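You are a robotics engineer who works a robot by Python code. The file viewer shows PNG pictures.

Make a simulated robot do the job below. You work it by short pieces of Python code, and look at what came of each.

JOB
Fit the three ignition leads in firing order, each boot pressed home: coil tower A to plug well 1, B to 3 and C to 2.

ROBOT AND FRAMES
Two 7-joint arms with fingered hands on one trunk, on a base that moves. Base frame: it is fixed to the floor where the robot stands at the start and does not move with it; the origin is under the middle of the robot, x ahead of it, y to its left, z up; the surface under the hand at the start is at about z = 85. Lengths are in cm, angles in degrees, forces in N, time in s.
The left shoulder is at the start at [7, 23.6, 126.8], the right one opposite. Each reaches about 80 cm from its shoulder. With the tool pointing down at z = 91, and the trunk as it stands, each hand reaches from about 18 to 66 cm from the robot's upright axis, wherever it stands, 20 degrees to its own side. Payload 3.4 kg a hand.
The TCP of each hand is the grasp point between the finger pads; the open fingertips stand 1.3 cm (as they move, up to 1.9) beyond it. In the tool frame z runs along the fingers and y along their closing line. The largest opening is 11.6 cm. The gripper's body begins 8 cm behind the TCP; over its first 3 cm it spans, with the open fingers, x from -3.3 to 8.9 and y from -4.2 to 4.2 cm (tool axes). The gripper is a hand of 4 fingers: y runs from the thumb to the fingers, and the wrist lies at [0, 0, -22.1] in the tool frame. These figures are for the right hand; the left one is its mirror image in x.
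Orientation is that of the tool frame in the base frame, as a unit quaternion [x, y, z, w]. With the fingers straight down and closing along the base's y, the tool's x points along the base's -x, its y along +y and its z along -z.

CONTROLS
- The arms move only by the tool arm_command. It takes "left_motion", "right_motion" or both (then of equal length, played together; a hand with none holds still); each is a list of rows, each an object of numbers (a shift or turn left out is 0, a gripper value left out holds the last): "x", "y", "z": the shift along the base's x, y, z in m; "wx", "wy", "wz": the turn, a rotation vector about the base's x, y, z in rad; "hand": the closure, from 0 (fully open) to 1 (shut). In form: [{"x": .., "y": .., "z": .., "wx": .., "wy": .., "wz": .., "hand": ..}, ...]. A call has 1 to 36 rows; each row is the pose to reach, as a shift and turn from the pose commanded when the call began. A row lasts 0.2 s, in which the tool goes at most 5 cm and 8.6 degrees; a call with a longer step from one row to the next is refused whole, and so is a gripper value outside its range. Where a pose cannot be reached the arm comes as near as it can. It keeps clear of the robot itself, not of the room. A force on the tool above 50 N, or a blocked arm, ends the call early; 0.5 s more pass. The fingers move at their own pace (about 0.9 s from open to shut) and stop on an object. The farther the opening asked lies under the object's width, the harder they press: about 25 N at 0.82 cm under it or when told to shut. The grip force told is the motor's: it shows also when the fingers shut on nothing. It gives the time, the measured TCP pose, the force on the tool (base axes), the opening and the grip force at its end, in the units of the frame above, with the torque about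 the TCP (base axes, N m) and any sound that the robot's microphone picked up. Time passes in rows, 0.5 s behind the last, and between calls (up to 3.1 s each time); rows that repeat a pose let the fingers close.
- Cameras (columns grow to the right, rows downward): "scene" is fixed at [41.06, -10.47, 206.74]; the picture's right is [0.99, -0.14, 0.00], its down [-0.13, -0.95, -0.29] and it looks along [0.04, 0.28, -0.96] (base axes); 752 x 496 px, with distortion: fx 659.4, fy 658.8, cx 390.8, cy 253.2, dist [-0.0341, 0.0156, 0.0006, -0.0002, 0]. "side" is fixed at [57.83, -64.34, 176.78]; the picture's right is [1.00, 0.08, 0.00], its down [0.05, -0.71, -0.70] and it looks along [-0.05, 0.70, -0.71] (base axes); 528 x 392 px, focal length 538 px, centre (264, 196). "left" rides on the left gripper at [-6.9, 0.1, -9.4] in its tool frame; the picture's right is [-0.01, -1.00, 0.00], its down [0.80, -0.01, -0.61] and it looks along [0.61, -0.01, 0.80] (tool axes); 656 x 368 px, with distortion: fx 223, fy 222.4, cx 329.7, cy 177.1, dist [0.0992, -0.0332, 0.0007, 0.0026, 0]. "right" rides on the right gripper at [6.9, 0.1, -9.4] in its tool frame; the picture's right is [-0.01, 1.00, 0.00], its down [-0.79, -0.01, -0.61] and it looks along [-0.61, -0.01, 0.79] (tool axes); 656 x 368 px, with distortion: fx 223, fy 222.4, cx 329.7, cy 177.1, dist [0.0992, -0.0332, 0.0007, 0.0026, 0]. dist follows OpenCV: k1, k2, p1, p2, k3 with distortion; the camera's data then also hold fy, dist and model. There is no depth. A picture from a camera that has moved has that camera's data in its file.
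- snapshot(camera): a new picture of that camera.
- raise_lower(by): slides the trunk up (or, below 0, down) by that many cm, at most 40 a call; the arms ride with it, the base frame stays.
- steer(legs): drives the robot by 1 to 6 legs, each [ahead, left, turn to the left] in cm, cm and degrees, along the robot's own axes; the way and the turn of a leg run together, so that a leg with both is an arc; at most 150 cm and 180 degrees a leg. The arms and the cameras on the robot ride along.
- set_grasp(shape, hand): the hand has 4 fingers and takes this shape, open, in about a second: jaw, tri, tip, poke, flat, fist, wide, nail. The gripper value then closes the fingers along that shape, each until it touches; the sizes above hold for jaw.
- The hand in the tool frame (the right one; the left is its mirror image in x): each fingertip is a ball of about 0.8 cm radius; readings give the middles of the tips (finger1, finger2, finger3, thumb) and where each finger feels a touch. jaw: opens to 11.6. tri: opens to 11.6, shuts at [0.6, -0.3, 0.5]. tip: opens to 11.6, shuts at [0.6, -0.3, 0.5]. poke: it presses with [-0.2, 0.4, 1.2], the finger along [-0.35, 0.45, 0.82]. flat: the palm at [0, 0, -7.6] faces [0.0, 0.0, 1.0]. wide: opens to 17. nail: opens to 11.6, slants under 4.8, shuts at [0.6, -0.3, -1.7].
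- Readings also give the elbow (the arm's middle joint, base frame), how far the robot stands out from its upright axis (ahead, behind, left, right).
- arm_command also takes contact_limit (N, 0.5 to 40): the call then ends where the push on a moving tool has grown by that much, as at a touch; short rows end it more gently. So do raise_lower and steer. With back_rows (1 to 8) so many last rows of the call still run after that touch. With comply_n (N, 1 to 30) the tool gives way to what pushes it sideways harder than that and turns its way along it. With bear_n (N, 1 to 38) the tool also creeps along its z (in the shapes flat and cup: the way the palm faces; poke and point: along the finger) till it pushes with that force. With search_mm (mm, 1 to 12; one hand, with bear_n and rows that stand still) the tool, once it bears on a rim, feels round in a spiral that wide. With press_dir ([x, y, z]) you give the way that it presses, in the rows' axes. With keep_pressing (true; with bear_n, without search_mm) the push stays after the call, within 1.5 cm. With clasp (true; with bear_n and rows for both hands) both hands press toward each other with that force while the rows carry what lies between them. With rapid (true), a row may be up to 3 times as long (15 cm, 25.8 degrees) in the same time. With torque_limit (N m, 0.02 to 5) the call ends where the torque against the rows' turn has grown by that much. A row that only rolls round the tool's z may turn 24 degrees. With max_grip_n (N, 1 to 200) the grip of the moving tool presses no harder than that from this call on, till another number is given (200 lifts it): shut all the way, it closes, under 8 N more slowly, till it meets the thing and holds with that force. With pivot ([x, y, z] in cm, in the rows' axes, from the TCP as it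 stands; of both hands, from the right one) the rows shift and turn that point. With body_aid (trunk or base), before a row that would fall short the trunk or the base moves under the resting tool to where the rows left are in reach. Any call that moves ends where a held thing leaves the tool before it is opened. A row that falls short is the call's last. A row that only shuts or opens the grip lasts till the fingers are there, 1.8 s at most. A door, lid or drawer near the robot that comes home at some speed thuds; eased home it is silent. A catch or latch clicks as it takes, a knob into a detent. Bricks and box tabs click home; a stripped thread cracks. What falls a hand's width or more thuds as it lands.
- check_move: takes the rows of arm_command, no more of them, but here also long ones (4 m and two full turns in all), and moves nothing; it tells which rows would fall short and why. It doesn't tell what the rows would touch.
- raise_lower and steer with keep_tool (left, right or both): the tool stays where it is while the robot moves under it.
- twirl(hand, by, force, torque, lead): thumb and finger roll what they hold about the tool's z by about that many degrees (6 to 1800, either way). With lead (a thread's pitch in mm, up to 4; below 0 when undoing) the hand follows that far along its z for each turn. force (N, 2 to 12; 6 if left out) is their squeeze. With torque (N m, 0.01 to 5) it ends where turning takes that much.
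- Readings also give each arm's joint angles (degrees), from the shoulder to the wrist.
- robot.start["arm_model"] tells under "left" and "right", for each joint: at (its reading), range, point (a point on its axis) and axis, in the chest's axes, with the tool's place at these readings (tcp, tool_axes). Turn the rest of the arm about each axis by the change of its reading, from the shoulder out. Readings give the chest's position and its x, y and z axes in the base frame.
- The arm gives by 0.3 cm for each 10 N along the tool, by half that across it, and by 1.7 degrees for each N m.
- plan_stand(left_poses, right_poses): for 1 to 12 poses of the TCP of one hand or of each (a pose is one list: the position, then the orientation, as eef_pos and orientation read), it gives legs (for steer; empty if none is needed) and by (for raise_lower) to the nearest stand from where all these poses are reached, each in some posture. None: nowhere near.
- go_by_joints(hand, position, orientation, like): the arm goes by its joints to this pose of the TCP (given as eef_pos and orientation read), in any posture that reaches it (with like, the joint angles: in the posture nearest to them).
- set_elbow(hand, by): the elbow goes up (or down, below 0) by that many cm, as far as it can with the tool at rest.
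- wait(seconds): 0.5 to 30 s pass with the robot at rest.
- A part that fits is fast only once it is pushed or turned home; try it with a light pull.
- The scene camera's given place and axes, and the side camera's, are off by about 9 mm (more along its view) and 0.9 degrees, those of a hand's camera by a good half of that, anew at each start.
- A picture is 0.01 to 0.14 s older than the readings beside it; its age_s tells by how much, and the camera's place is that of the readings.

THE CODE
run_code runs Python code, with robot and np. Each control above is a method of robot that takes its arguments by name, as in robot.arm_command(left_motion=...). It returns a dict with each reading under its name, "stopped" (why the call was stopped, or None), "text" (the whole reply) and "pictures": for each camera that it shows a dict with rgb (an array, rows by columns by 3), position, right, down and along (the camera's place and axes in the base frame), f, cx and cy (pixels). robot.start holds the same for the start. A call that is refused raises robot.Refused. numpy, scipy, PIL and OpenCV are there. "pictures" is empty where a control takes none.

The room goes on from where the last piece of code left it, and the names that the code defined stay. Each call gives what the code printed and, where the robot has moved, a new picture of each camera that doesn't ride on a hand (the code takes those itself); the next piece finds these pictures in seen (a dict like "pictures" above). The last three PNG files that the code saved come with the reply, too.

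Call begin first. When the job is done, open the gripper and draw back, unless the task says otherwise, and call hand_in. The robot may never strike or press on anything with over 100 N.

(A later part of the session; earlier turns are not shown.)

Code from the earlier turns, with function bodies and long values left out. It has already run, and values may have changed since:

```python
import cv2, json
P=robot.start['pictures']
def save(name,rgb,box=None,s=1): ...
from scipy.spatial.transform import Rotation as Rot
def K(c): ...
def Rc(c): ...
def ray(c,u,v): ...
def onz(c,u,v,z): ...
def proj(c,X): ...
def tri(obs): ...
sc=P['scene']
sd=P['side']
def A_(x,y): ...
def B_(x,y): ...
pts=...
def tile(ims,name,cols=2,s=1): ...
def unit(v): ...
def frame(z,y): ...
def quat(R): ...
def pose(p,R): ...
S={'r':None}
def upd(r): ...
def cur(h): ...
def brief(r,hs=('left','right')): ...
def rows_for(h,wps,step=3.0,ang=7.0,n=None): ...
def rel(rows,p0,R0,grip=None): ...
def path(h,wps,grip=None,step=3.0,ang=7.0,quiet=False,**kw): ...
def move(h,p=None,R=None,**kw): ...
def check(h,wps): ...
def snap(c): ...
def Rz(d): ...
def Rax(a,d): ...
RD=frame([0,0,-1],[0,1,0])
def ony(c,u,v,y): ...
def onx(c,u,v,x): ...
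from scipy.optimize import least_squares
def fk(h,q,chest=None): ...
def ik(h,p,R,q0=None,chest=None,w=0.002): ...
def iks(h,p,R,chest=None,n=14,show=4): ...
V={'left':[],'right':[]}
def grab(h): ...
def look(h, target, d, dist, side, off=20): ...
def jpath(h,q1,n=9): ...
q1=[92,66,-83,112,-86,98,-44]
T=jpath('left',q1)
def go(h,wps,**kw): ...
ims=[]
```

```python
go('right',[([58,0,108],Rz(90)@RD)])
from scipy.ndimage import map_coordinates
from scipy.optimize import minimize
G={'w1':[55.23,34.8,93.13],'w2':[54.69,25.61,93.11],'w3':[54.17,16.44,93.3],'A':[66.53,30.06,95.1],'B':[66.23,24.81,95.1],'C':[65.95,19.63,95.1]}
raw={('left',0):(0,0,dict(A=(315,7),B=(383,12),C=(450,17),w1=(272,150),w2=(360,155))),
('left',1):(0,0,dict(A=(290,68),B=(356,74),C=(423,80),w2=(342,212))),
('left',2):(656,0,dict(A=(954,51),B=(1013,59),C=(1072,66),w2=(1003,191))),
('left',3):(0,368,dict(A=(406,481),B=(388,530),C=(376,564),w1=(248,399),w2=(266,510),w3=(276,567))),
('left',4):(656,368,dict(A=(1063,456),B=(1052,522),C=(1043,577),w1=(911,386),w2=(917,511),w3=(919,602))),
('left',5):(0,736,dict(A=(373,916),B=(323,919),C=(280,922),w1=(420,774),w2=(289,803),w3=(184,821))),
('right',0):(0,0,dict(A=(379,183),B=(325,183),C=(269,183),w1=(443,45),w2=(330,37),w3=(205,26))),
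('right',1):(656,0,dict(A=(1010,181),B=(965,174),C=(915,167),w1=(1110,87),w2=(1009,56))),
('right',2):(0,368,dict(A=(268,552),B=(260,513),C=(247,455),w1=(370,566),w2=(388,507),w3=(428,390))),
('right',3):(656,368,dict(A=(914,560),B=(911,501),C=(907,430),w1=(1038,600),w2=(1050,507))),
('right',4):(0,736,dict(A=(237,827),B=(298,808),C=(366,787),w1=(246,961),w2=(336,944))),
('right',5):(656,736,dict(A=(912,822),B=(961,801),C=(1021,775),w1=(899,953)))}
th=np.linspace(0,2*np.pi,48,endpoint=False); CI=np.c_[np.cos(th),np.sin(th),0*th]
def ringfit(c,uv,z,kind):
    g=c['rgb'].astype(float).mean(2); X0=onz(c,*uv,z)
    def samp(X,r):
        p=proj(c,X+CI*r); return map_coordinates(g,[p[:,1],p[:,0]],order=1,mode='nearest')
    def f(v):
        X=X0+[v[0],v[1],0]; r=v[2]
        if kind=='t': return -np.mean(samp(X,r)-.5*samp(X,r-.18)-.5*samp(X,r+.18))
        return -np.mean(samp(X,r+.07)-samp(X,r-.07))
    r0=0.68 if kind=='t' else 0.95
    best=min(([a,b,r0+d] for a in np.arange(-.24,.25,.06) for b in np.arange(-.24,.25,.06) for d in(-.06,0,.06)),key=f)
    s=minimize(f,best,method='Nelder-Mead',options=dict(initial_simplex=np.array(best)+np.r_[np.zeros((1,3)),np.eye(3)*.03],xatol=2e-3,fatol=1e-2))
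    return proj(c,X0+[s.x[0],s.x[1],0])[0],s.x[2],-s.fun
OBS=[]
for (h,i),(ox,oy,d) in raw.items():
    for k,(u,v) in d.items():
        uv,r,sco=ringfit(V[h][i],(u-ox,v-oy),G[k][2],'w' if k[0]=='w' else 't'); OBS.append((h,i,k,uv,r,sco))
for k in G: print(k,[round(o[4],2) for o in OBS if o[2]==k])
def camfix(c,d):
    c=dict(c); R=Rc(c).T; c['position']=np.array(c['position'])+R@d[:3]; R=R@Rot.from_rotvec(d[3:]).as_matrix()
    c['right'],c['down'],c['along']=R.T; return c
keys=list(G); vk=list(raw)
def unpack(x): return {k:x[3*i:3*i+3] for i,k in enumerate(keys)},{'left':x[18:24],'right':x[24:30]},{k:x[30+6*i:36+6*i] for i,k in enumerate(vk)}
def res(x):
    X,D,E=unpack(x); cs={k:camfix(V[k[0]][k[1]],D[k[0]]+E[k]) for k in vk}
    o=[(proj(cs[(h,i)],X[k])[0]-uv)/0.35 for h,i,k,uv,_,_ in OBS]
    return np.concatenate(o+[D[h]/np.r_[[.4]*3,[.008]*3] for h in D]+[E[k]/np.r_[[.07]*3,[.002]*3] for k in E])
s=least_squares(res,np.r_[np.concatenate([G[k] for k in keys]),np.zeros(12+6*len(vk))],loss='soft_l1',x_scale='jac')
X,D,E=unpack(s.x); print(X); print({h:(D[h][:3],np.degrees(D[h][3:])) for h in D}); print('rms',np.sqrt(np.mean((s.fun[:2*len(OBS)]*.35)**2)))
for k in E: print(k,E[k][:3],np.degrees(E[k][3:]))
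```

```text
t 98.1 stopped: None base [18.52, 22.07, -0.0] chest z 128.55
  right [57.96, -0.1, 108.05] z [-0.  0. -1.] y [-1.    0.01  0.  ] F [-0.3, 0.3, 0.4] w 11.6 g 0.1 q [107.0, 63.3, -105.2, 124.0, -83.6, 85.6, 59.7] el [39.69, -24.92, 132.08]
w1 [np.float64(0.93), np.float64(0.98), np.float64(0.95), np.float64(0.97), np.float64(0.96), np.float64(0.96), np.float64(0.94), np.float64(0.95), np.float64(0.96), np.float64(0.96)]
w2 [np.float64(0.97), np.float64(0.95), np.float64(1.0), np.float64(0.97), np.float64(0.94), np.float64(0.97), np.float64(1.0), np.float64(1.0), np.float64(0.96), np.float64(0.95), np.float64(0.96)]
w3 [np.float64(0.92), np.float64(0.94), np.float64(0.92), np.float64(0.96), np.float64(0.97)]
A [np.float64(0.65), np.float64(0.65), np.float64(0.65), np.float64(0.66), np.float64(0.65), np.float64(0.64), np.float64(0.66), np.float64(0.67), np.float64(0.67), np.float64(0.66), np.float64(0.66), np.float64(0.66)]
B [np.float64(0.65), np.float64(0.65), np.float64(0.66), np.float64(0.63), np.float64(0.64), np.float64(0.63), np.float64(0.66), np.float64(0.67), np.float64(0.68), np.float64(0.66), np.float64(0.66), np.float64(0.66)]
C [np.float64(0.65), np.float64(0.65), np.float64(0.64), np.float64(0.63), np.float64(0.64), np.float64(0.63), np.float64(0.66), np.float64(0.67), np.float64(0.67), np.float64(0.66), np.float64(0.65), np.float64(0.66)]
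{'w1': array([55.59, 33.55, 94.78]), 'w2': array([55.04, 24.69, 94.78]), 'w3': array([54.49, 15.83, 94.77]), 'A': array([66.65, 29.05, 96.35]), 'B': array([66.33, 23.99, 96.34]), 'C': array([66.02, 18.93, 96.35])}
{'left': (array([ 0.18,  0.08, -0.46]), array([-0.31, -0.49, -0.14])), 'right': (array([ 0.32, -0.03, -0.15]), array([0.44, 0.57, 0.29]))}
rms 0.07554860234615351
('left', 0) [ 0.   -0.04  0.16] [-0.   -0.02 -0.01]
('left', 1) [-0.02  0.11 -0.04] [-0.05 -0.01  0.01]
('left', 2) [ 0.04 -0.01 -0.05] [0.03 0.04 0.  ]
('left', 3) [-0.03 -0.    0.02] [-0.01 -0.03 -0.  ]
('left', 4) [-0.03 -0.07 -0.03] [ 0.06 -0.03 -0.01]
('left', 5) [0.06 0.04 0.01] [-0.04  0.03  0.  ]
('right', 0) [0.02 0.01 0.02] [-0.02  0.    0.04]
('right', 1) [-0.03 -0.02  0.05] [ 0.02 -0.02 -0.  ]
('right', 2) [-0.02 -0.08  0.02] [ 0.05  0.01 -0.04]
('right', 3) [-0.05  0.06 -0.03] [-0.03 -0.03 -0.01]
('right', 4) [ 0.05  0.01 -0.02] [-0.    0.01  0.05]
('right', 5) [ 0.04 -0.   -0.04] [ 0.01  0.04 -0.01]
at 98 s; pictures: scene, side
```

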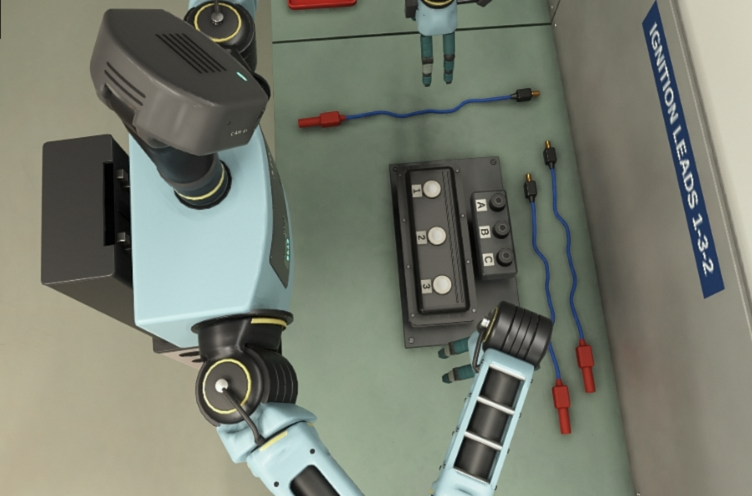

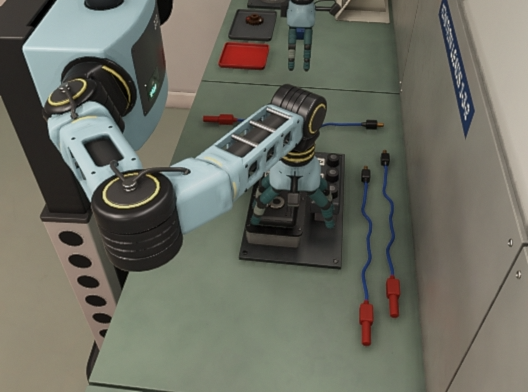

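```python
SOCK={k:X[k].copy() for k in X}; DH={h:D[h].copy() for h in D}
def hs(h,wait=0):
    if wait: upd(robot.wait(seconds=wait))
    c=camfix(snap(h),DH[h]); c['tcp']=cur(h); return c
for nm,c,f,ix in (('scene',sc,A_,0),('side',sd,B_,1)):
    print(nm,[ (proj(c,SOCK[k])[0]-f(*pts[k][ix])).round(1) for k in SOCK])
W={}
for nm,tg,d,dist,side in [('b0',[77,55,86],[-0.5,0,1],18,[1,0,0]),('b1',[77,55,86],[-0.3,0.7,1],18,[1,0.3,0]),('r0',[40,53,86],[0.5,0.1,1],18,[1,0,0]),('r1',[40,53,86],[0.5,0.7,1],18,[0.4,1,0])]:
    p,R=look('left',tg,d,dist,side,25); print(p,R[:,2])
    if go('left',[(p,R)]) is not None: W[nm]=hs('left',0.6)
tile([w['rgb'] for w in W.values()],'a.png')
```

```text
scene [array([4.3, 2.3]), array([4.2, 1.4]), array([3.9, 0.8]), array([3.1, 2.5]), array([3.1, 1.9]), array([3.1, 1.5])]
side [array([ 0.9, -1.8]), array([ 0.9, -2.5]), array([ 0.7, -2.5]), array([ 0.9, -1.2]), array([ 0.6, -1.5]), array([ 0.2, -1.6])]
[72.02 55.   90.85] [ 0.78  0.   -0.62]
t 101.5 stopped: None base [18.52, 22.07, -0.0] chest z 128.35
  left [71.99, 55.12, 90.86] z [ 0.78 -0.   -0.63] y [0.01 1.   0.  ] F [0.0, 0.4, -0.3] w 11.57 g 0.1 q [-9.0, 36.7, -6.3, 108.0, -162.9, 43.0, -67.4] el [24.53, 61.84, 106.16]
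[73.28 57.91 91.1 ] [ 0.62 -0.37 -0.7 ]
t 103.9 stopped: None base [18.52, 22.07, -0.0] chest z 128.37
  left [73.26, 57.83, 90.99] z [ 0.62 -0.37 -0.7 ] y [-0.23  0.76 -0.61] F [0.0, -0.1, 0.2] w 11.57 g 0.0 q [2.1, 42.2, -0.7, 89.0, -110.0, 52.8, -73.0] el [29.18, 64.22, 108.33]
[40.88 53.69 92.86] [-0.03 -0.1  -0.99]
NOT MOVED left hand would fall short: row 5 (row 5: joint 4 at its end (1 is at the shoulder); short by 0.5 cm and 1.0 degrees; the last pose is in reach with the trunk moved by 5.0 cm; with body_aid the robot looks for a place from which the rows are in reach)
[42.1  54.74 92.39] [-0.27 -0.16 -0.95]
t 107.3 stopped: None base [18.52, 22.07, -0.0] chest z 128.58
  left [42.2, 54.73, 92.54] z [-0.27 -0.15 -0.95] y [-0.91  0.35  0.2 ] F [-1.2, -0.1, -0.2] w 11.57 g 0.0 q [-36.1, 58.7, 15.3, 130.1, -109.9, 98.4, 7.6] el [19.71, 69.39, 116.04]
at 108 s; pictures: scene, side, a.png
```

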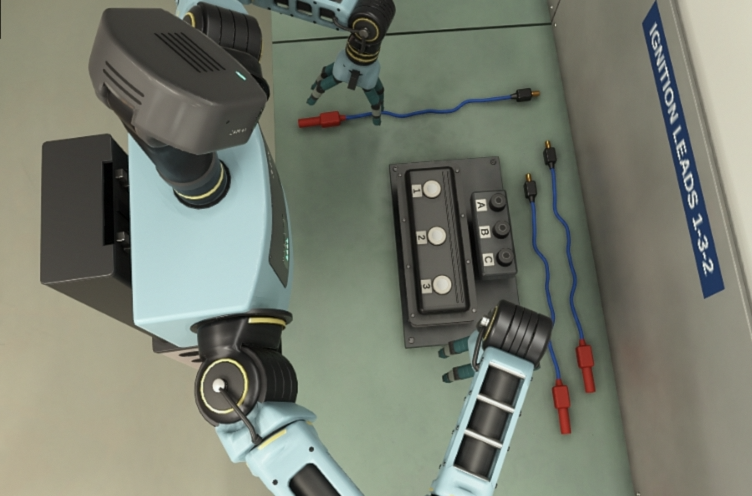

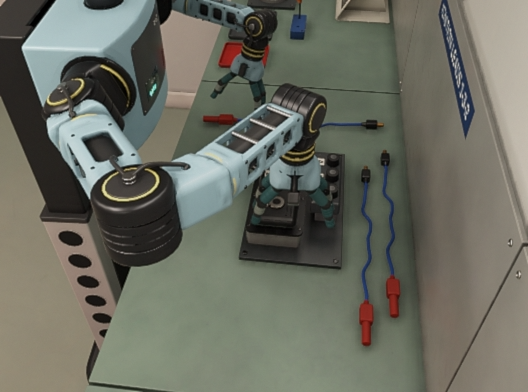

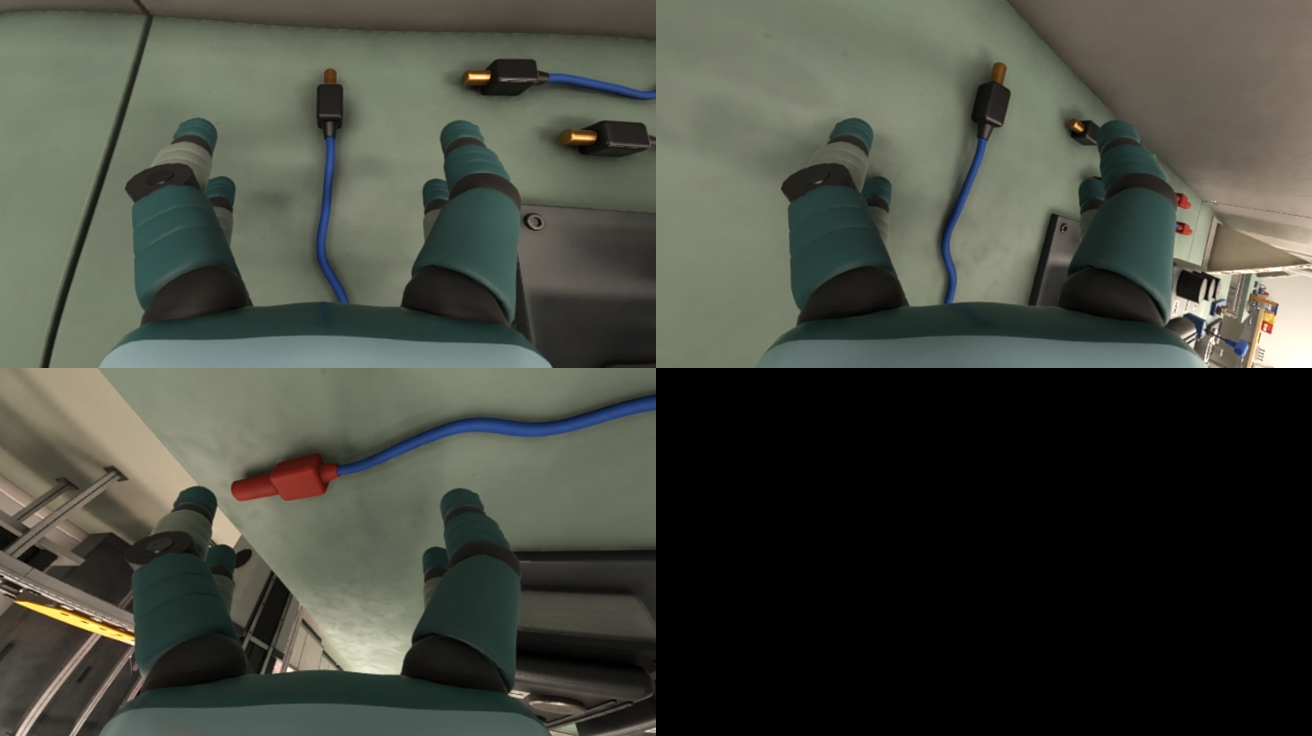

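```python
def crop(c,u,v,hw=50,hh=40,s=6):
    im=cv2.getRectSubPix(c['rgb'],(2*hw+1,2*hh+1),(float(u),float(v)))
    return cv2.resize(im,None,fx=s,fy=s,interpolation=cv2.INTER_CUBIC)
def gam(im,g=0.65): return (255*(im/255.)**g).astype(np.uint8)
tile([gam(crop(W['b0'],330,105,54,45)),gam(crop(W['b0'],508,78,54,45)),gam(crop(W['b1'],335,103,54,45)),crop(W['r1'],285,110,54,45)],'a.png')
```

```text
at 108 s; pictures: a.png
```

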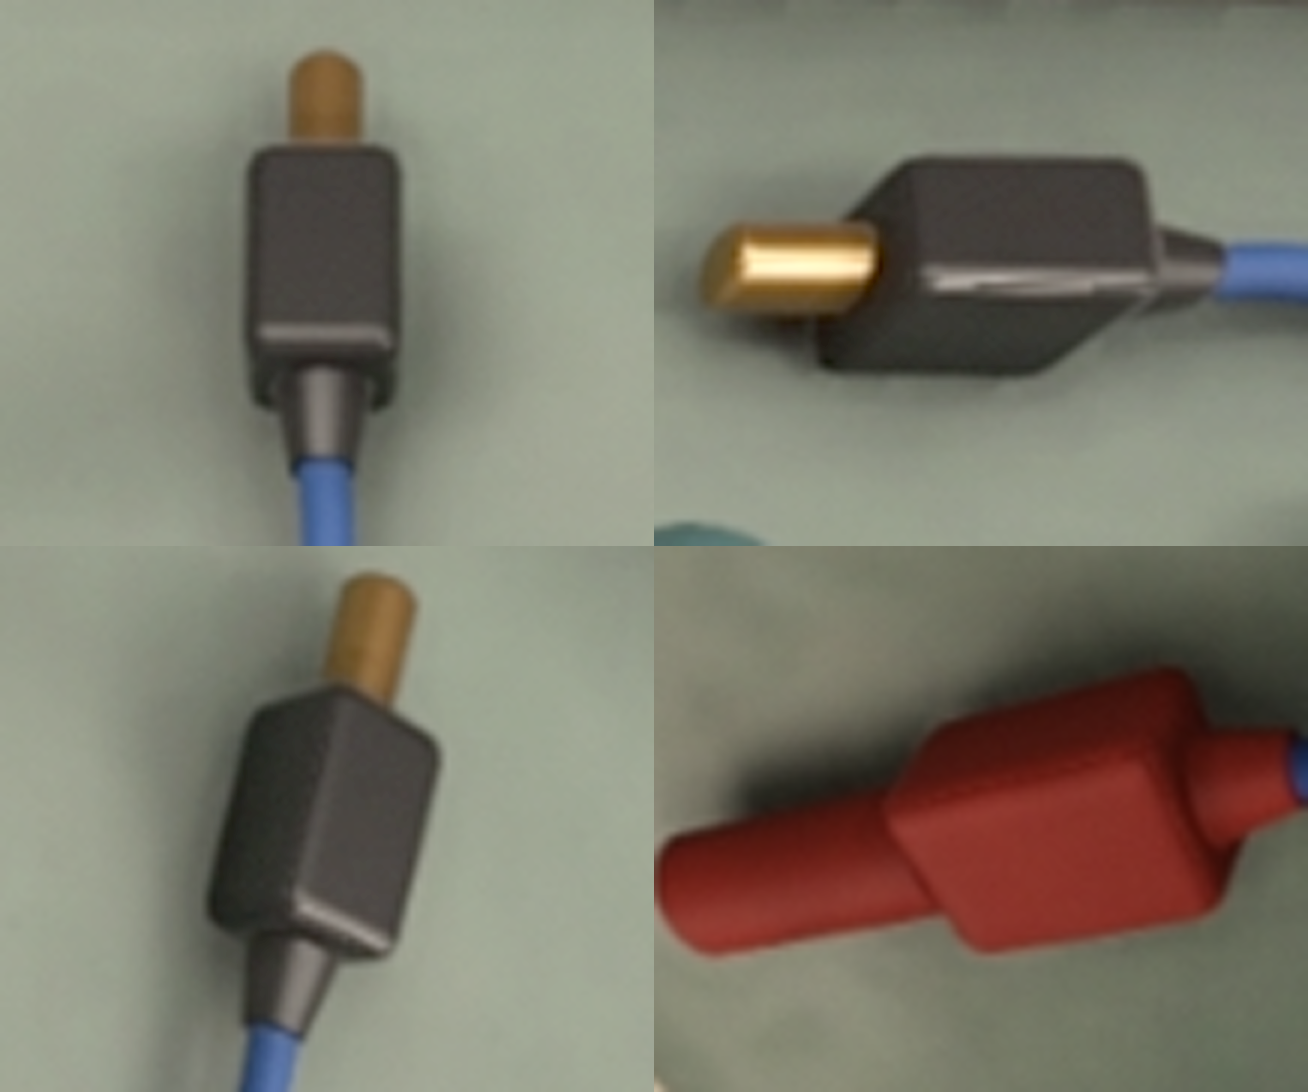

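```python
from scipy.spatial import ConvexHull
DIM={'b':dict(L=2.8,w=1.8,h=1.8,rp=.5,Lp=2.0,r1=.6,r2=.4,Lc=1.4),'r':dict(L=3.8,w=2.6,h=2.0,rp=.85,Lp=4.5,r1=.65,r2=.45,Lc=1.3)}
_t=np.linspace(0,2*np.pi,24,endpoint=False)
_sp=np.array([unit([a,b,c]) for a in(-1,-.45,0,.45,1) for b in(-1,-.45,0,.45,1) for c in(-1,-.45,0,.45,1) if max(abs(a),abs(b),abs(c))==1])
def parts(d):
    # boot frame: z toward the tip, y across the width (pinched), origin at the front face of the body
    e=.25; cir=lambda r,z:np.c_[r*np.cos(_t),r*np.sin(_t),z+0*_t]
    box=np.concatenate([np.array([sx*(d['h']/2-e),sy*(d['w']/2-e),-d['L']/2+sz*(d['L']/2-e)])+e*_sp[(_sp*[sx,sy,sz]>=0).all(1)] for sx in(-1,1) for sy in(-1,1) for sz in(-1,1)])
    return [box,np.r_[cir(d['rp'],0),cir(d['rp'],d['Lp']-.08),cir(d['rp']-.08,d['Lp'])],np.r_[cir(d['r1'],-d['L']),cir(d['r2'],-d['L']-d['Lc'])]]
def hulls(c,o,R,d):
    out=[]
    for q in parts(d):
        p=proj(c,o+q@R.T); out.append(p[ConvexHull(p).vertices])
    return out
def sdist(Hh,p):
    e=np.roll(Hh,-1,0)-Hh; n=np.c_[e[:,1],-e[:,0]]; n/=np.linalg.norm(n,axis=1)[:,None]+1e-12
    return (p@n.T-(Hh*n).sum(1)).max(1)
def edgepts(c,o,R,d,rng=3,mask=None,thr=7):
    Hs=hulls(c,o,R,d); im=np.sqrt(c['rgb'].astype(float)/255)*255; out=[]
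    for k,Hh in enumerate(Hs):
        cl=np.r_[Hh,Hh[:1]]; s=np.r_[0,np.cumsum(np.linalg.norm(np.diff(cl,axis=0),axis=1))]; t=np.arange(0,s[-1],1.5)
        p=np.c_[np.interp(t,s,cl[:,0]),np.interp(t,s,cl[:,1])]; i=np.clip(np.searchsorted(s,t,'right')-1,0,len(Hh)-1); e=cl[i+1]-cl[i]; n=np.c_[e[:,1],-e[:,0]]; n/=np.linalg.norm(n,axis=1)[:,None]
        ok=(p[:,0]>4)&(p[:,1]>4)&(p[:,0]<im.shape[1]-5)&(p[:,1]<im.shape[0]-5)
        for j,H2 in enumerate(Hs):
            if j!=k: ok&=sdist(H2,p)>1.5
        if mask is not None: ok&=~mask[np.clip(p[:,1].round().astype(int),0,im.shape[0]-1),np.clip(p[:,0].round().astype(int),0,im.shape[1]-1)]
        p,n=p[ok],n[ok]
        if len(p)==0: out.append(p); continue
        ts=np.arange(-rng-.5,rng+.51,.25); q=p[:,None]+n[:,None]*ts[None,:,None]
        v=np.stack([map_coordinates(im[...,ch],[q[...,1],q[...,0]],order=1,mode='nearest') for ch in range(3)],-1)
        g=np.linalg.norm(v[:,4:]-v[:,:-4],axis=-1); tt=ts[2:-2]; j=(g*np.exp(-.5*(tt/(1.3*rng))**2)).argmax(1)
        wv=np.maximum(g-.7*g[np.arange(len(g)),j][:,None],0)*(abs(tt[None]-tt[j][:,None])<=1.25); off=(wv*tt).sum(1)/(wv.sum(1)+1e-9)
        out.append((p+n*off[:,None])[g[np.arange(len(g)),j]>thr])
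    return out
def edgeres(c,o,R,d,E):
    return np.concatenate([sdist(Hh,e) for Hh,e in zip(hulls(c,o,R,d),E) if len(e)]+[np.zeros(0)])
def overlay(c,o,R,d,hw=54,hh=45,s=6,extra=[]):
    ctr=proj(c,o+R[:,2]*(d['Lp']-d['L']-d['Lc'])/2)[0].round(); im=gam(crop(c,*ctr,hw,hh,s)).copy()
    f=lambda p:((p-ctr+[hw+.5,hh+.5])*s-.5).round().astype(np.int32)
    for Hh in hulls(c,o,R,d): cv2.polylines(im,[f(Hh)],True,(255,255,0),1,cv2.LINE_AA)
    for e in extra: cv2.polylines(im,[f(proj(c,e))],True,(0,255,255),1,cv2.LINE_AA)
    return im
def flatR(yaw,pitch=0):
    a=np.array([np.cos(np.radians(yaw)),np.sin(np.radians(yaw)),0]); return frame(a+[0,0,np.tan(np.radians(pitch))],np.cross([0,0,1],a))
def px(cx,cy,x,y): return cx-54.5+(x+.5)/6,cy-45.5+(y+.5)/6
print(tri([(W['b0'],*px(330,105,326,462)),(W['b1'],*px(335,103,271,1028-546))]))
print(tri([(W['b0'],*px(330,105,326,80)),(W['b1'],*px(335,103,378,600-546))]))
print(onz(W['b0'],*px(508,78,722-654,268),86),onz(W['b0'],*px(508,78,1222-654,272),86))
print(onz(W['b0'],563,138,86),onz(W['b0'],600,137,86))
print(onz(W['r1'],*px(285,110,695-654,893-546),86),onz(W['r1'],*px(285,110,1300-654,765-546),86))
```

```text
(array([76.19, 55.  , 86.12]), [0.1, 0.1])
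(array([81.93, 55.03, 86.17]), [0.04, 0.04])
[81.48 44.04 86.  ] [81.22 37.79 86.  ]
[76.11 37.76 86.  ] [76.18 35.19 86.  ]
[32.02 54.94 86.  ] [41.53 54.88 86.  ]
at 108 s; pictures: none, as the robot has not moved
```

```python
names=['L','w','h','rp','Lp','r1','r2','Lc']
def fitflat(items,kind,z0,freedim=True,iters=(4,3,2,1.5),zsig=1.0):
    d0=DIM[kind]; x=np.r_[[d0[n] for n in names],z0,np.concatenate([it[1] for it in items])]; x0=x.copy()
    def un(x): return dict(zip(names,x[:8])),[(np.array([x[9+3*i],x[10+3*i],x[8]]),flatR(x[11+3*i])) for i in range(len(items))]
    for rng in iters:
        d,ps=un(x); Es=[[edgepts(c,*ps[i],d,rng) for c in it[0]] for i,it in enumerate(items)]
        def f(x):
            d,ps=un(x); return np.concatenate([edgeres(c,*ps[i],d,Es[i][j])/.4 for i,it in enumerate(items) for j,c in enumerate(it[0])]+[(x[:8]-x0[:8])/(.1 if freedim else 1e-3),[(x[8]-z0)/zsig]])
        s=least_squares(f,x,loss='soft_l1',diff_step=None,max_nfev=15); x=s.x
    d,ps=un(x); return d,ps,x
items=[([W['b0'],W['b1']],[80.2,55.02,0]),([W['b0']],[81.4,42.1,87.5]),([W['b0']],[76.1,35.8,88])]
d,ps,x=fitflat(items,'b',86.1); print({k:round(v,2) for k,v in d.items()},x[8:]); DIM['b']=d; BL=ps
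ims=[overlay(W['b0'],*ps[0],d),overlay(W['b1'],*ps[0],d),overlay(W['b0'],*ps[1],d)]
p,R=look('left',[39,54,86],unit([0.3,-0.0,1]),19,[1,0,0],25); print(p,R[:,2])
p,R=np.array([44,55,92.]),Rz(20)@RD
if go('left',[(p,R)]) is not None: W['r0']=hs('left',0.6)
items=[([W['r1'],W['r0']],[36.4,54.9,180])]
d,ps,x=fitflat(items,'r',86.1,iters=(6,4,3,2,1.5)); print({k:round(v,2) for k,v in d.items()},x[8:]); RL=ps; dr=d
ims+=[overlay(W['r1'],*ps[0],d),overlay(W['r0'],*ps[0],d)]
tile(ims,'a.png',cols=3,s=.8)
```

```text
{'L': np.float64(2.93), 'w': np.float64(2.01), 'h': np.float64(2.01), 'rp': np.float64(0.52), 'Lp': np.float64(1.75), 'r1': np.float64(0.67), 'r2': np.float64(0.43), 'Lc': np.float64(1.21)} [86.16 80.27 55.03 -0.02 81.28 42.46 87.25 76.05 36.1  86.19]
[38.99 54.   93.9 ] [ 0.14  0.   -0.99]
t 110.0 stopped: None base [18.52, 22.07, -0.0] chest z 128.58
  left [44.03, 54.98, 91.82] z [-0.01  0.   -1.  ] y [-0.34  0.94  0.  ] F [0.0, 0.1, 0.0] w 11.57 g 0.0 q [-50.7, 62.5, 21.1, 140.3, -126.1, 84.0, -34.7] el [18.21, 70.41, 119.49]
{'L': np.float64(3.64), 'w': np.float64(2.39), 'h': np.float64(1.91), 'rp': np.float64(0.83), 'Lp': np.float64(4.26), 'r1': np.float64(0.66), 'r2': np.float64(0.51), 'Lc': np.float64(0.95)} [ 86.52  36.89  55.15 179.63]
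at 111 s; pictures: scene, side, a.png
```

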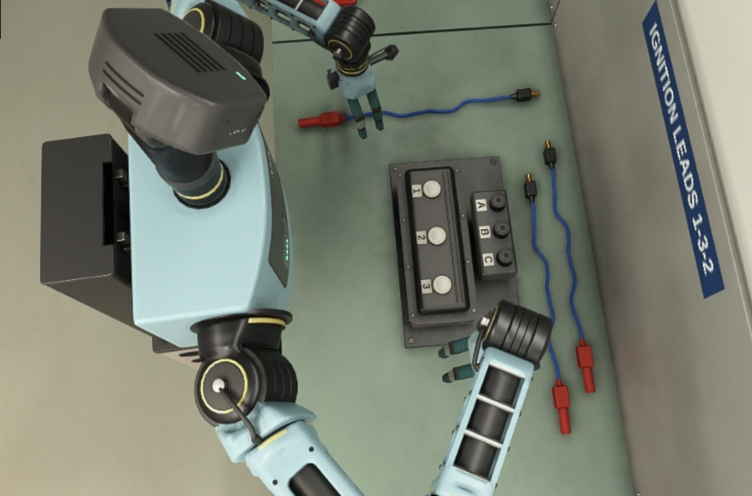

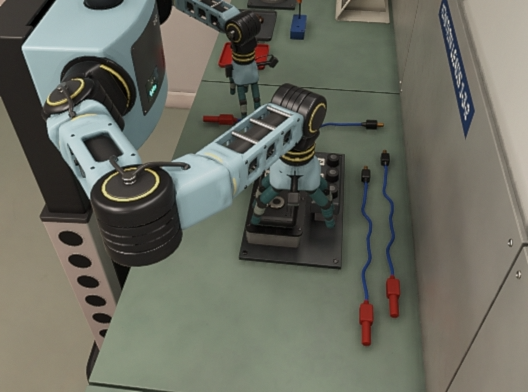

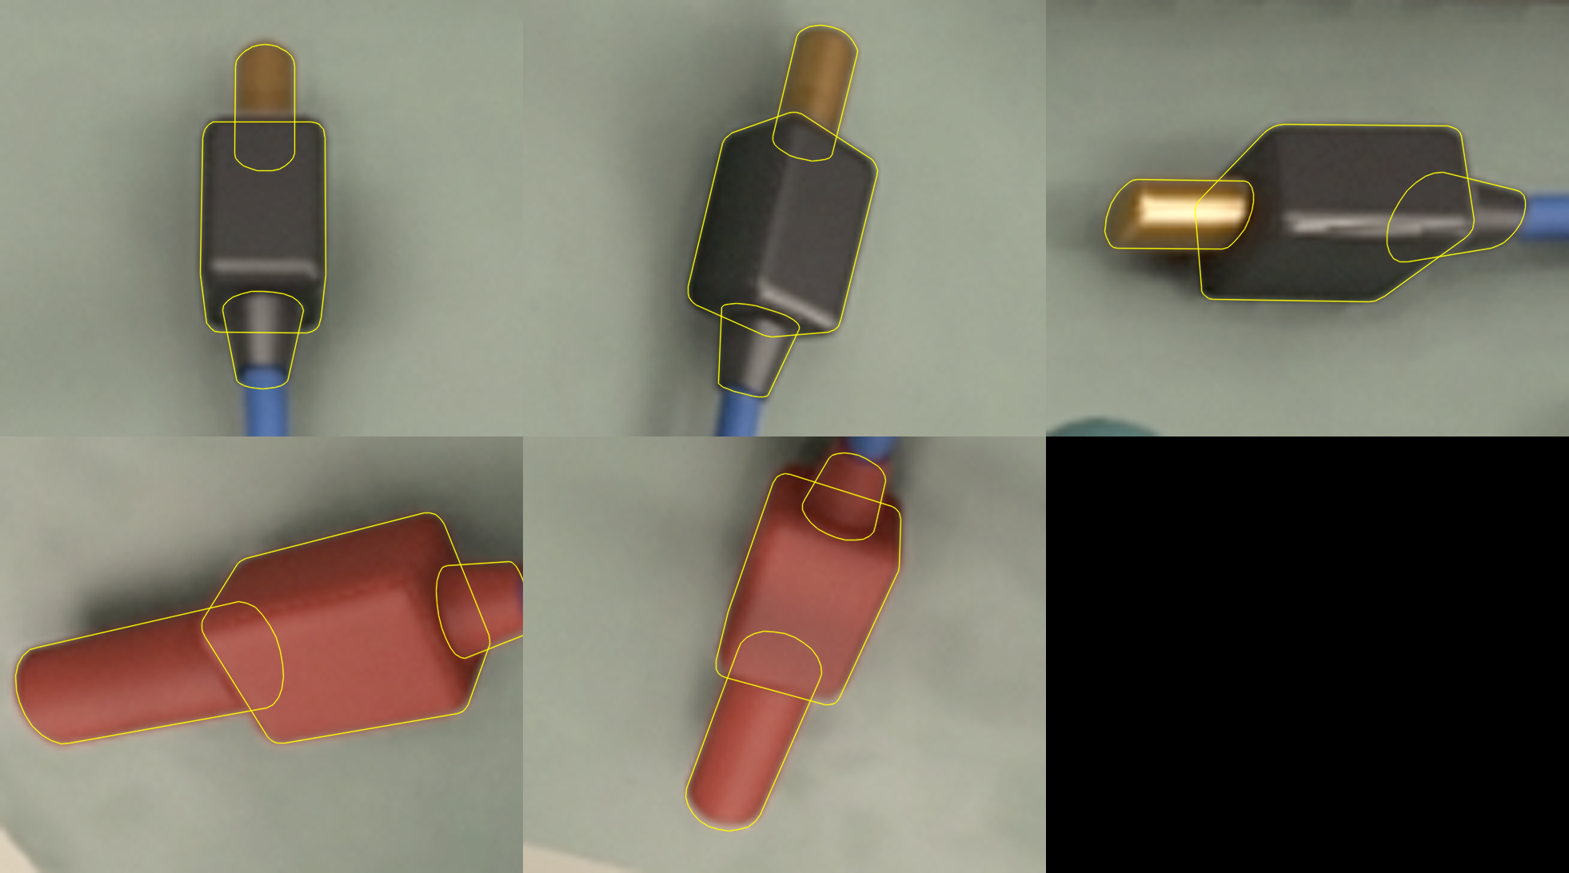

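```python
DIM['r']=dict(L=3.75,w=2.45,h=2.2,rp=.84,Lp=4.3,r1=.68,r2=.45,Lc=1.2)
b=DIM['b']
known=dict(SOCK); 
for k,(o,R) in zip(['L1','L3','L2'],BL):
    known[k+'blk']=o-R[:,2]*b['L']/2; known[k+'pin']=o+R[:,2]*b['Lp']
DF={}
for nm,c,f,ix in (('scene',sc,A_,0),('side',sd,B_,1)):
    ob=[(known[k],np.array(f(*pts[k][ix]))) for k in known]
    if nm=='side': ob+=[(np.array([38.75,55.1,86.35]),np.array(B_(145,117)))]
    else: ob+=[(np.array([38.75,55.1,86.35]),np.array([331,119.3]))]
    s=least_squares(lambda d:np.concatenate([(proj(camfix(c,d),X_)[0]-uv)/.5 for X_,uv in ob]+[d/np.r_[.7,.7,1.5,[.012]*3]]),np.zeros(6),x_scale='jac')
    DF[nm]=s.x; print(nm,s.x[:3],np.degrees(s.x[3:]),(s.fun[:-6]*.5).round(1))
def fs(nm): return camfix(snap(nm),DF[nm])
scf,sdf=camfix(sc,DF['scene']),camfix(sd,DF['side'])
for k in ['L2red','L2tip','L3red','L3tip','pl_fr','pl_nr','pl_fl']: print(k,*tri([(scf,*A_(*pts[k][0])),(sdf,*B_(*pts[k][1]))]))
print('wall',[onz(scf,*p,85.15) for p in [(556,25),(600,250),(637,490)]],[onz(W['b0'],*p,85.15) for p in [(150,15),(330,28),(500,36)]])
print('edge',[onz(scf,*p,85.15) for p in [(275,100),(287,490)]])
print('cover',[onz(scf,*A_(*p),94.4) for p in [(108,328),(247,320),(297,750),(150,760)]])
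print('coil',[onz(scf,*A_(*p),94.3) for p in [(305,395),(409,390),(441,638),(330,650)]])
# knuckle in tool frame (closure 0.8 picture, left): intersect with x=-1.9
ct=camfix(dict(P['left'],position=np.array([-6.9,.1,-9.4]),right=unit([-.01,-1,0]),down=unit([.8,-.01,-.61]),along=unit([.61,-.01,.8])),DH['left'])
for p in [(290,136),(197,172),(455,178),(366,136),(195,135),(160,182),(490,190)]: print(p,onx(ct,*p,-1.9))
```

```text
scene [0.31 0.74 0.47] [0.25 0.19 0.09] [ 0.5  0.9  0.4 -0.   0.3 -0.6 -0.6  0.9 -0.5  0.3 -0.4 -0.   0.1  1.1 -0.6  0.2  0.1 -0.3  0.1 -0.2  0.6 -0.5  0.7 -1.1 -0.7 -0.8]
side [-0.58 -0.49 -0.47] [0.02 0.31 0.85] [-0.4  0.3  0.1 -0.3  0.4 -0.2 -0.4  0.2 -0.4 -0.  -0.5 -0.1  0.1  0.1 -0.6 -0.   0.1  0.2  0.3  0.1  0.7  0.2  0.6 -0.2 -0.  -0.2]
L2red [73.03 -5.73 86.58] [0.01, 0.01]
L2tip [ 72.6  -12.06  86.25] [0.01, 0.01]
L3red [78.84  0.75 86.62] [0.02, 0.02]
L3tip [78.51 -5.61 86.16] [0.01, 0.01]
pl_fr [68.61  5.76 85.85] [0.03, 0.03]
pl_nr [46.85  7.06 85.86] [0.02, 0.02]
pl_fl [70.96 42.2  86.02] [0.02, 0.02]
wall [array([89.59, 71.46, 85.15]), array([86.91, 20.34, 85.15]), array([ 83.18, -23.37,  85.15])] [array([88.44, 71.57, 85.15]), array([87.43, 55.07, 85.15]), array([86.14, 40.12, 85.15])]
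edge [array([27.89, 61.66, 85.15]), array([ 22.94, -14.55,  85.15])]
cover [array([51.46, 38.36, 94.4 ]), array([60.02, 37.68, 94.4 ]), array([58.29, 10.65, 94.4 ]), array([49.82, 11.28, 94.4 ])]
coil [array([62.69, 32.32, 94.3 ]), array([69.04, 31.75, 94.3 ]), array([67.86, 16.06, 94.3 ]), array([61.27, 16.27, 94.3 ])]
(290, 136) [-1.9   1.92  0.28]
(197, 172) [-1.9   4.99 -2.82]
(455, 178) [-1.9  -4.75 -3.03]
(366, 136) [-1.9  -1.88  0.36]
(195, 135) [-1.9   6.47  0.19]
(160, 182) [-1.9   5.96 -3.44]
(490, 190) [-1.9  -5.61 -3.69]
at 111 s; pictures: none, as the robot has not moved
```

```python
ZT=85.15; RE=Rz(-3.55)
def boxd(p,c,hx,hy,top):
    q=(p-np.r_[c,0])@RE; d=np.c_[abs(q[:,0])-hx,abs(q[:,1])-hy,q[:,2]-top]
    return np.linalg.norm(np.maximum(d,0),axis=1)+np.minimum(d.max(1),0)
def cyld(p,c,r,top):
    d=np.c_[np.linalg.norm(p[:,:2]-c[:2],axis=1)-r,p[:,2]-top]; return np.linalg.norm(np.maximum(d,0),axis=1)+np.minimum(d.max(1),0)
FITTED=[]
def world(p):
    o={'table':np.where(p[:,0]>20,p[:,2]-ZT,99),'wall':(85.0+(p[:,1]-20.3)*0.066-p[:,0])*.998,'cover':boxd(p,[54.95,24.6],4.6,13.7,94.6),'flange':boxd(p,[54.95,24.6],6.4,15,91.5),'coil':boxd(p,[65.2,24.05],3.4,8.1,94.4),'plate':boxd(p,[58.9,24.6],11,18.3,86.1)}
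    for k in 'ABC': o[k]=cyld(p,SOCK[k],1.55,96.35)
    for k in FITTED: o['boot'+k]=cyld(p,SOCK[k],1.6,SOCK[k][2]+5.5)
    return o
def handsph(h,w):
    t=w/2+.8; k=4.6+0.11*w; s=[]
    for sx in(-1.9,1.9):
        for sy in(-1,1):
            s+=[('tip',sx,sy*t,.45,.82),('link',sx,sy*(t+k)/2,-1.4,.95),('knuckle',sx,sy*k,-3.2,1.15),('prox',sx,sy*(k+3)/2,-5.5,1.1)]
            for z in(-8.6,-11,-13): s.append(('palm',np.sign(sx)*2.3,sy*3.2,z,1.0))
    for z in(-8.6,-11,-13): s+=[('palm',-2.3,0,z,1.0),('palm',2.3,0,z,1.0)]
    for y in(-1.5,1.5):
        for z in (-11.5,-14.5): s.append(('box',-4.2,y,z,.8))
    s+=[('cam',7.8,0,-10.7,2.2),('cam',5,0,-12,1.2),('flange',0,0,-17,4.2),('wrist',0,0,-22.1,5.8)]
    a=np.array([x[1:] for x in s]); 
    if h=='left': a[:,0]*=-1
    return [x[0] for x in s],a
def clear(h,p,R,w,q=None):
    n,a=handsph(h,w); c=p+a[:,:3]@R.T; r=a[:,3]; n=list(n)
    if q is not None:
        pp=fk(h,q)[2]; c=np.r_[c,[pp[3]+(pp[5]-pp[3])*t for t in(0,.25,.5,.75)]]; r=np.r_[r,6.5,5,5,5]; n+=['elbow']+['fore']*3
    best=(99,'','')
    for k,d in world(c).items():
        d=d-r; i=d.argmin()
        if d[i]<best[0]: best=(round(float(d[i]),2),k,n[i])
    return best
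def sim(h,wps,w=None,chest=None,q=None,verbose=True):
    w=S['r'][h+'_width'] if w is None else w; q=np.array(S['r'][h+'_joint angles'] if q is None else q); pa,Ra=cur(h); worst=(99,)
    for pb,Rb in wps:
        pb=pa if pb is None else np.array(pb,float); Rb=Ra if Rb is None else Rb; rv=Rot.from_matrix(Rb@Ra.T).as_rotvec()
        m=max(1,int(max(np.linalg.norm(pb-pa)/4,np.degrees(np.linalg.norm(rv))/15))); seg=(99,); emax=0
        for i in range(1,m+1):
            p=pa+(pb-pa)*i/m; R=Rot.from_rotvec(rv*i/m).as_matrix()@Ra
            q,e=ik(h,p,R,q,chest); emax=max(emax,e); seg=min(seg,clear(h,p,R,w,q if chest is None else None))
        if verbose: print('  ',pb.round(1),'q',q.round(0),'err',round(emax,2),'clear',seg)
        pa,Ra=pb,Rb; worst=min(worst,seg)
    return worst
def go(h,wps,margin=0.8,w=None,**kw):
    p0,R0=cur(h); w=S['r'][h+'_width'] if w is None else w
    cl=min(clear(h,p,R,w) for p,R in rows_for(h,wps,1.5,6))
    if cl[0]<margin: print('NOT MOVED, clearance',cl); return None
    t=robot.check_move(**{h+'_motion':rel(rows_for(h,wps,8,20),p0,R0)})['text']
    if not t.startswith('every row'): print('NOT MOVED',t.split('\n')[0]); return None
    return path(h,wps,**kw)
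def Rcam(h,z,camdir):
    z=unit(z); x=np.array(camdir,float); x=unit(x-z*(x@z))*(1 if h=='right' else -1); return np.column_stack([x,np.cross(z,x),z])
def lead_pt(h): return np.array([-1.9 if h=='right' else 1.9,0,.45])   # the pair away from the camera
def tcp_for(h,pinch,R): return np.array(pinch)-R@lead_pt(h)
o,Rb=BL[0]; a=Rb[:,2]
Rp=Rcam('left',[0,0,-1],-a); pin=o-a*1.9; pp=tcp_for('left',pin,Rp); print(pp)
Ri=Rcam('left',[0,-1,0],[0,0,1]); pi_=tcp_for('left',SOCK['A']+[0,0,1.9],Ri)
Rm=Rcam('left',[0,0,-1],[0,1,0])
sim('left',[([60,55,100],Rm),(pp+[0,0,8],Rp),(pp,Rp),([68,52,104],Rp),([66,46,106],Rcam('left',[0,-.5,-1],[0,-1,0])),([66.6,40,106],Ri),(pi_+[0,0,4],Ri),(pi_,Ri)],w=4)
```

```text
[76.47 55.03 86.61]
   [ 60.  55. 100.] q [  18.   50.  -12.  114. -123.  112.   28.] err 0.0 clear (7.4, 'table', 'tip')
   [76.5 55.  94.6] q [  48.   22.  -18.   58. -151.  101.   93.] err 0.0 clear (5.0, 'wall', 'wrist')
   [76.5 55.  86.6] q [  47.   19.  -20.   44. -153.   88.   90.] err 0.0 clear (0.19, 'table', 'tip')
   [ 68.  52. 104.] q [  46.   45.  -34.   95. -120.  112.  119.] err 0.0 clear (4.54, 'table', 'tip')
   [ 66.  46. 106.] q [  18.   -2.   19.  110. -154.  112.  169.] err 9.79 clear (11.8, 'table', 'elbow')
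   [ 66.6  40.  106. ] q [ 47.  56. -68.  73. -13.  76. 159.] err 9.05 clear (9.39, 'cover', 'tip')
   [ 66.6  29.5 104.2] q [ 46.  47. -70.  78. -15.  61. 159.] err 0.0 clear (5.21, 'A', 'tip')
   [ 66.6  29.5 100.2] q [ 44.  42. -71.  70. -16.  65. 154.] err 0.0 clear (1.46, 'A', 'tip')
at 111 s; pictures: none, as the robot has not moved
```

```python
sim('left',[([60,55,100],Rm),(pp+[0,0,8],Rp),(pp,Rp),([68,54,100],Rp),([64,42,105],Ri),(pi_+[0,0,4],Ri),(pi_,Ri)],w=4)
def gv(w): return float(np.clip(1-w/11.6,0,1))
go('right',[([55,-8,108],None)])
go('left',[([58,55,100],Rm),([70,55,95],Rp)],grip=gv(4.5))
r=upd(robot.raise_lower(by=-3)); brief(r)
go('left',[(pp+[0,0,4.5],Rp)])
c=hs('left',.6); save('a.png',c['rgb'],None,2)
save('b.png',overlay(c,o,Rb,DIM['b']))
```

```text
[ 60.  55. 100.] q [  18.   50.  -12.  114. -123.  112.   28.] err 0.0 clear (7.4, 'table', 'tip')
   [76.5 55.  94.6] q [  48.   22.  -18.   58. -151.  101.   93.] err 0.0 clear (5.0, 'wall', 'wrist')
   [76.5 55.  86.6] q [  47.   19.  -20.   44. -153.   88.   90.] err 0.0 clear (0.19, 'table', 'tip')
   [ 68.  54. 100.] q [  36.   39.  -23.   93. -131.  112.  111.] err 0.0 clear (4.65, 'table', 'tip')
   [ 64.  42. 105.] q [ 22.  51. -31.  76. -33.  82. 169.] err 0.0 clear (8.43, 'cover', 'tip')
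   [ 66.6  29.5 104.2] q [ 33.  41. -48.  78. -34.  65. 169.] err 0.0 clear (5.21, 'A', 'tip')
   [ 66.6  29.5 100.2] q [ 32.  37. -49.  70. -34.  69. 164.] err 0.0 clear (1.46, 'A', 'tip')
t 111.7 stopped: None base [18.52, 22.07, -0.0] chest z 128.59
  right [55.06, -7.88, 108.02] z [ 0.  0. -1.] y [-1.  0. -0.] F [0.4, -0.4, -0.6] w 11.6 g 0.1 q [110.4, 81.9, -107.9, 129.3, -86.4, 89.7, 47.1] el [31.96, -28.45, 130.17]
t 117.0 stopped: None base [18.52, 22.07, -0.0] chest z 128.55
  left [70.04, 54.98, 94.91] z [-0.  0. -1.] y [-0. -1. -0.] F [0.0, -0.3, 0.2] w 4.42 g 0.0 q [37.0, 40.2, -29.2, 84.1, -130.6, 102.2, 107.9] el [40.31, 62.3, 112.81]
t 118.0 stopped: None base [18.53, 22.07, -0.0] chest z 125.64
  left [70.09, 54.96, 91.8] z [-0.  0. -1.] y [-0. -1. -0.] F [-0.3, -0.3, -0.3] w 4.42 g 0.1 q [36.7, 40.0, -28.7, 84.1, -130.9, 102.2, 107.7] el [40.7, 62.26, 109.56]
  right [55.01, -7.92, 104.91] z [ 0. -0. -1.] y [-1.  0. -0.] F [-0.3, 0.2, -0.8] w 11.6 g 0.1 q [109.8, 82.0, -107.2, 129.5, -86.4, 90.1, 47.3] el [31.93, -28.24, 127.24]
t 119.1 stopped: None base [18.52, 22.07, -0.0] chest z 125.67
  left [76.32, 54.96, 91.28] z [-0.01  0.   -1.  ] y [-0. -1.  0.] F [1.1, 0.4, 0.4] w 4.42 g 0.0 q [50.5, 30.4, -34.3, 59.8, -135.1, 96.9, 99.4] el [45.89, 58.03, 111.93]
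at 120 s; pictures: scene, side, a.png, b.png
```

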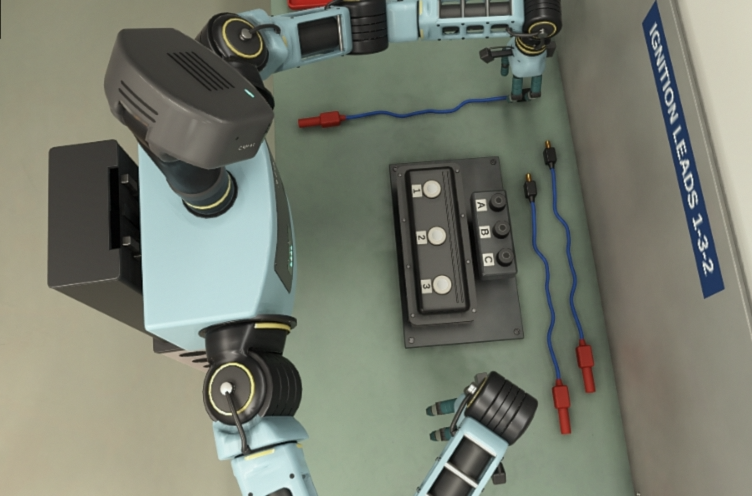

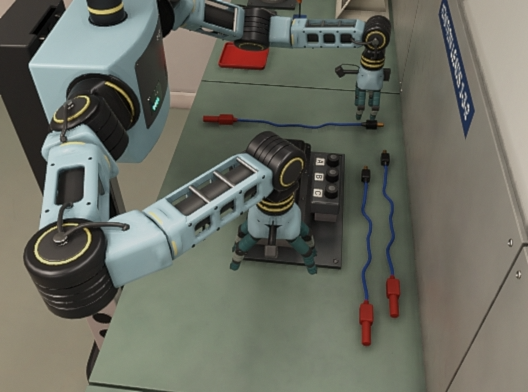

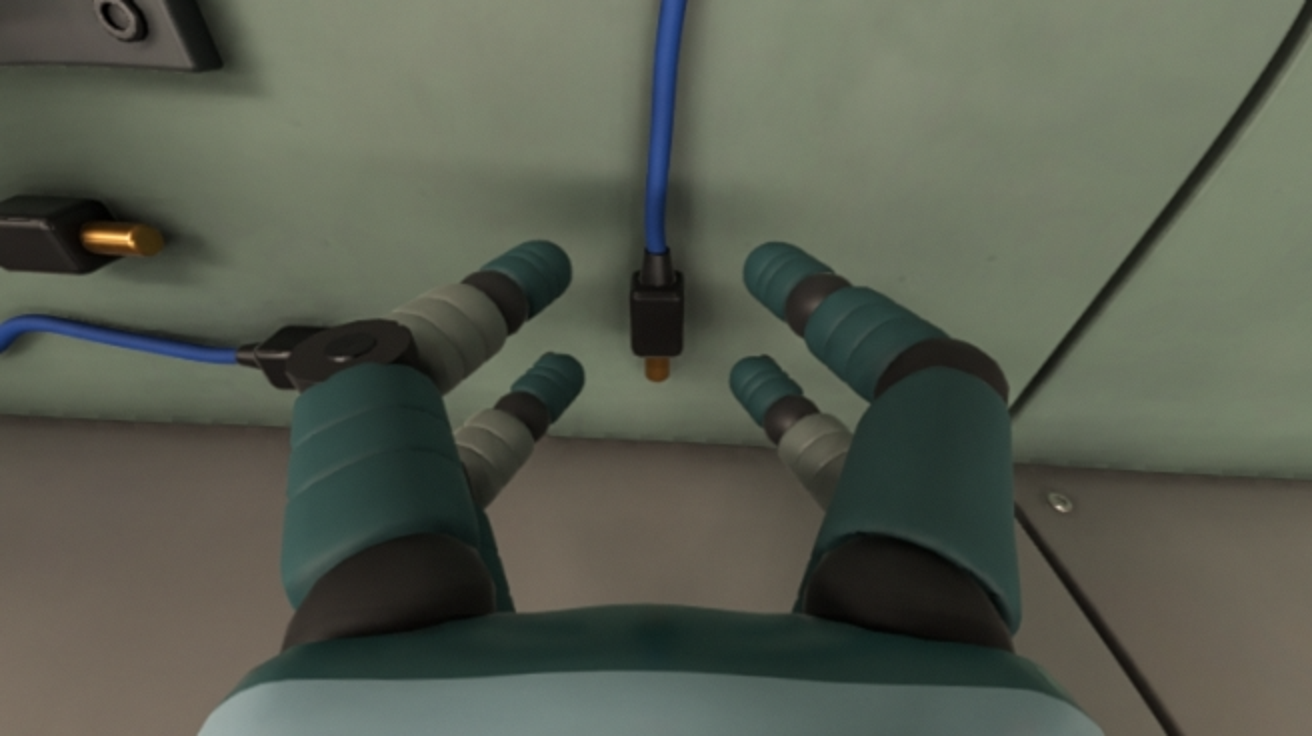

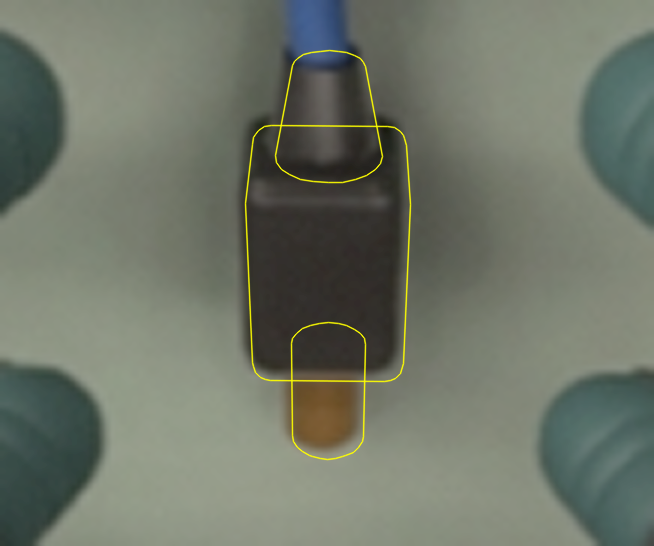

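```python
def fitpose(cs,o,R,d,iters=(3,2,1.5),sig=(.5,.5,.5,.15,.15,.15),masks=None):
    x=np.zeros(6); un=lambda x:(o+R@x[:3],R@Rot.from_rotvec(x[3:]).as_matrix())
    for rng in iters:
        Es=[edgepts(c,*un(x),d,rng,None if masks is None else masks[i]) for i,c in enumerate(cs)]
        s=least_squares(lambda x:np.concatenate([edgeres(c,*un(x),d,E)/.8 for c,E in zip(cs,Es)]+[x/np.array(sig)]),x,loss='cauchy',max_nfev=15,x_scale=[1,1,1,.3,.3,.3]); x=s.x
    return un(x)
o1,R1=fitpose([c],o,Rb,DIM['b'],sig=(.05,.5,.5,.1,.01,.01)); print(o1,R1[:,2])
pp=tcp_for('left',o1-R1[:,2]*1.9,Rp); print(pp)
move('left',pp+[0,0,1.0],Rp)
r=move('left',pp+[0,0,-0.7],Rp,step=0.15,contact_limit=2.5)
print(r['text'])
```

```text
[80.17 54.95 86.07] [ 1. -0.  0.]
[76.37 54.95 86.52]
t 120.6 stopped: None base [18.53, 22.07, -0.0] chest z 125.67
  left [76.46, 54.79, 87.54] z [ 0.  0. -1.] y [ 0. -1.  0.] F [-0.1, -0.4, -0.1] w 4.42 g 0.1 q [49.2, 28.5, -35.6, 54.7, -136.0, 91.2, 98.4] el [45.64, 57.14, 111.27]
t 123.2 stopped: stopped in row 10 (left hand): the force on the tool changed by as much as was asked; the commanded pose now lies on the row's line, as far along as the tool got base [18.52, 22.07, -0.0] chest z 125.66
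  left [76.4, 55.01, 86.25] z [ 0.  0. -1.] y [ 0. -1.  0.] F [0.4, 0.2, 0.2] w 4.48 g 0.0 q [48.9, 28.1, -36.0, 53.1, -136.2, 89.5, 97.8] el [45.83, 56.93, 110.93]
time: 123.2
left_eef_pos: [76.4, 55.01, 86.25]
left_orientation: [1.0, 0.002, 0.0, 0.0]
left_force: [0.4, 0.2, 0.2]
left_ft_torque: [-0.01, 0.0, 0.02]
left_width: 4.48
left_finger_force: 0.0
left_shape: jaw
left_fingertips: [[-1.91, 3.02, 0.47], [1.88, 3.01, 0.56], [1.87, -2.94, 0.35], [-1.89, -3.12, 0.55]]
left_joint angles: [48.9, 28.1, -36.0, 53.1, -136.2, 89.5, 97.8]
left_elbow: [45.83, 56.93, 110.93]
right_eef_pos: [55.01, -8.0, 104.85]
right_orientation: [-0.706, 0.708, -0.001, 0.0]
right_force: [0.3, -1.0, 0.5]
right_ft_torque: [-0.02, -0.01, 0.03]
right_width: 11.6
right_finger_force: 0.0
right_shape: jaw
right_fingertips: [[1.82, 6.67, 0.49], [-1.98, 6.51, 0.61], [-1.91, -6.59, 0.48], [1.89, -6.59, 0.51]]
right_joint angles: [109.8, 82.0, -107.2, 129.6, -86.5, 90.0, 47.3]
right_elbow: [31.93, -28.24, 127.24]
left joints allow a turn about the tool's z of: [270.0, -80.0]
trunk travel left (down, up): [-76.3, 17.7]
robot x, y, heading: [18.52, 22.07, -0.0]
stands out: [61.9, 26.3, 42.2, 57.0]
chest position: [18.75, 22.08, 125.66]
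chest axes: [[1.0, 0.0, -0.0029], [0.0, 1.0, 0.0002], [0.0029, -0.0002, 1.0]]
stopped in row 10 (left hand): the force on the tool changed by as much as was asked; the commanded pose now lies on the row's line, as far along as the tool got
at 123 s; pictures: scene, side
```

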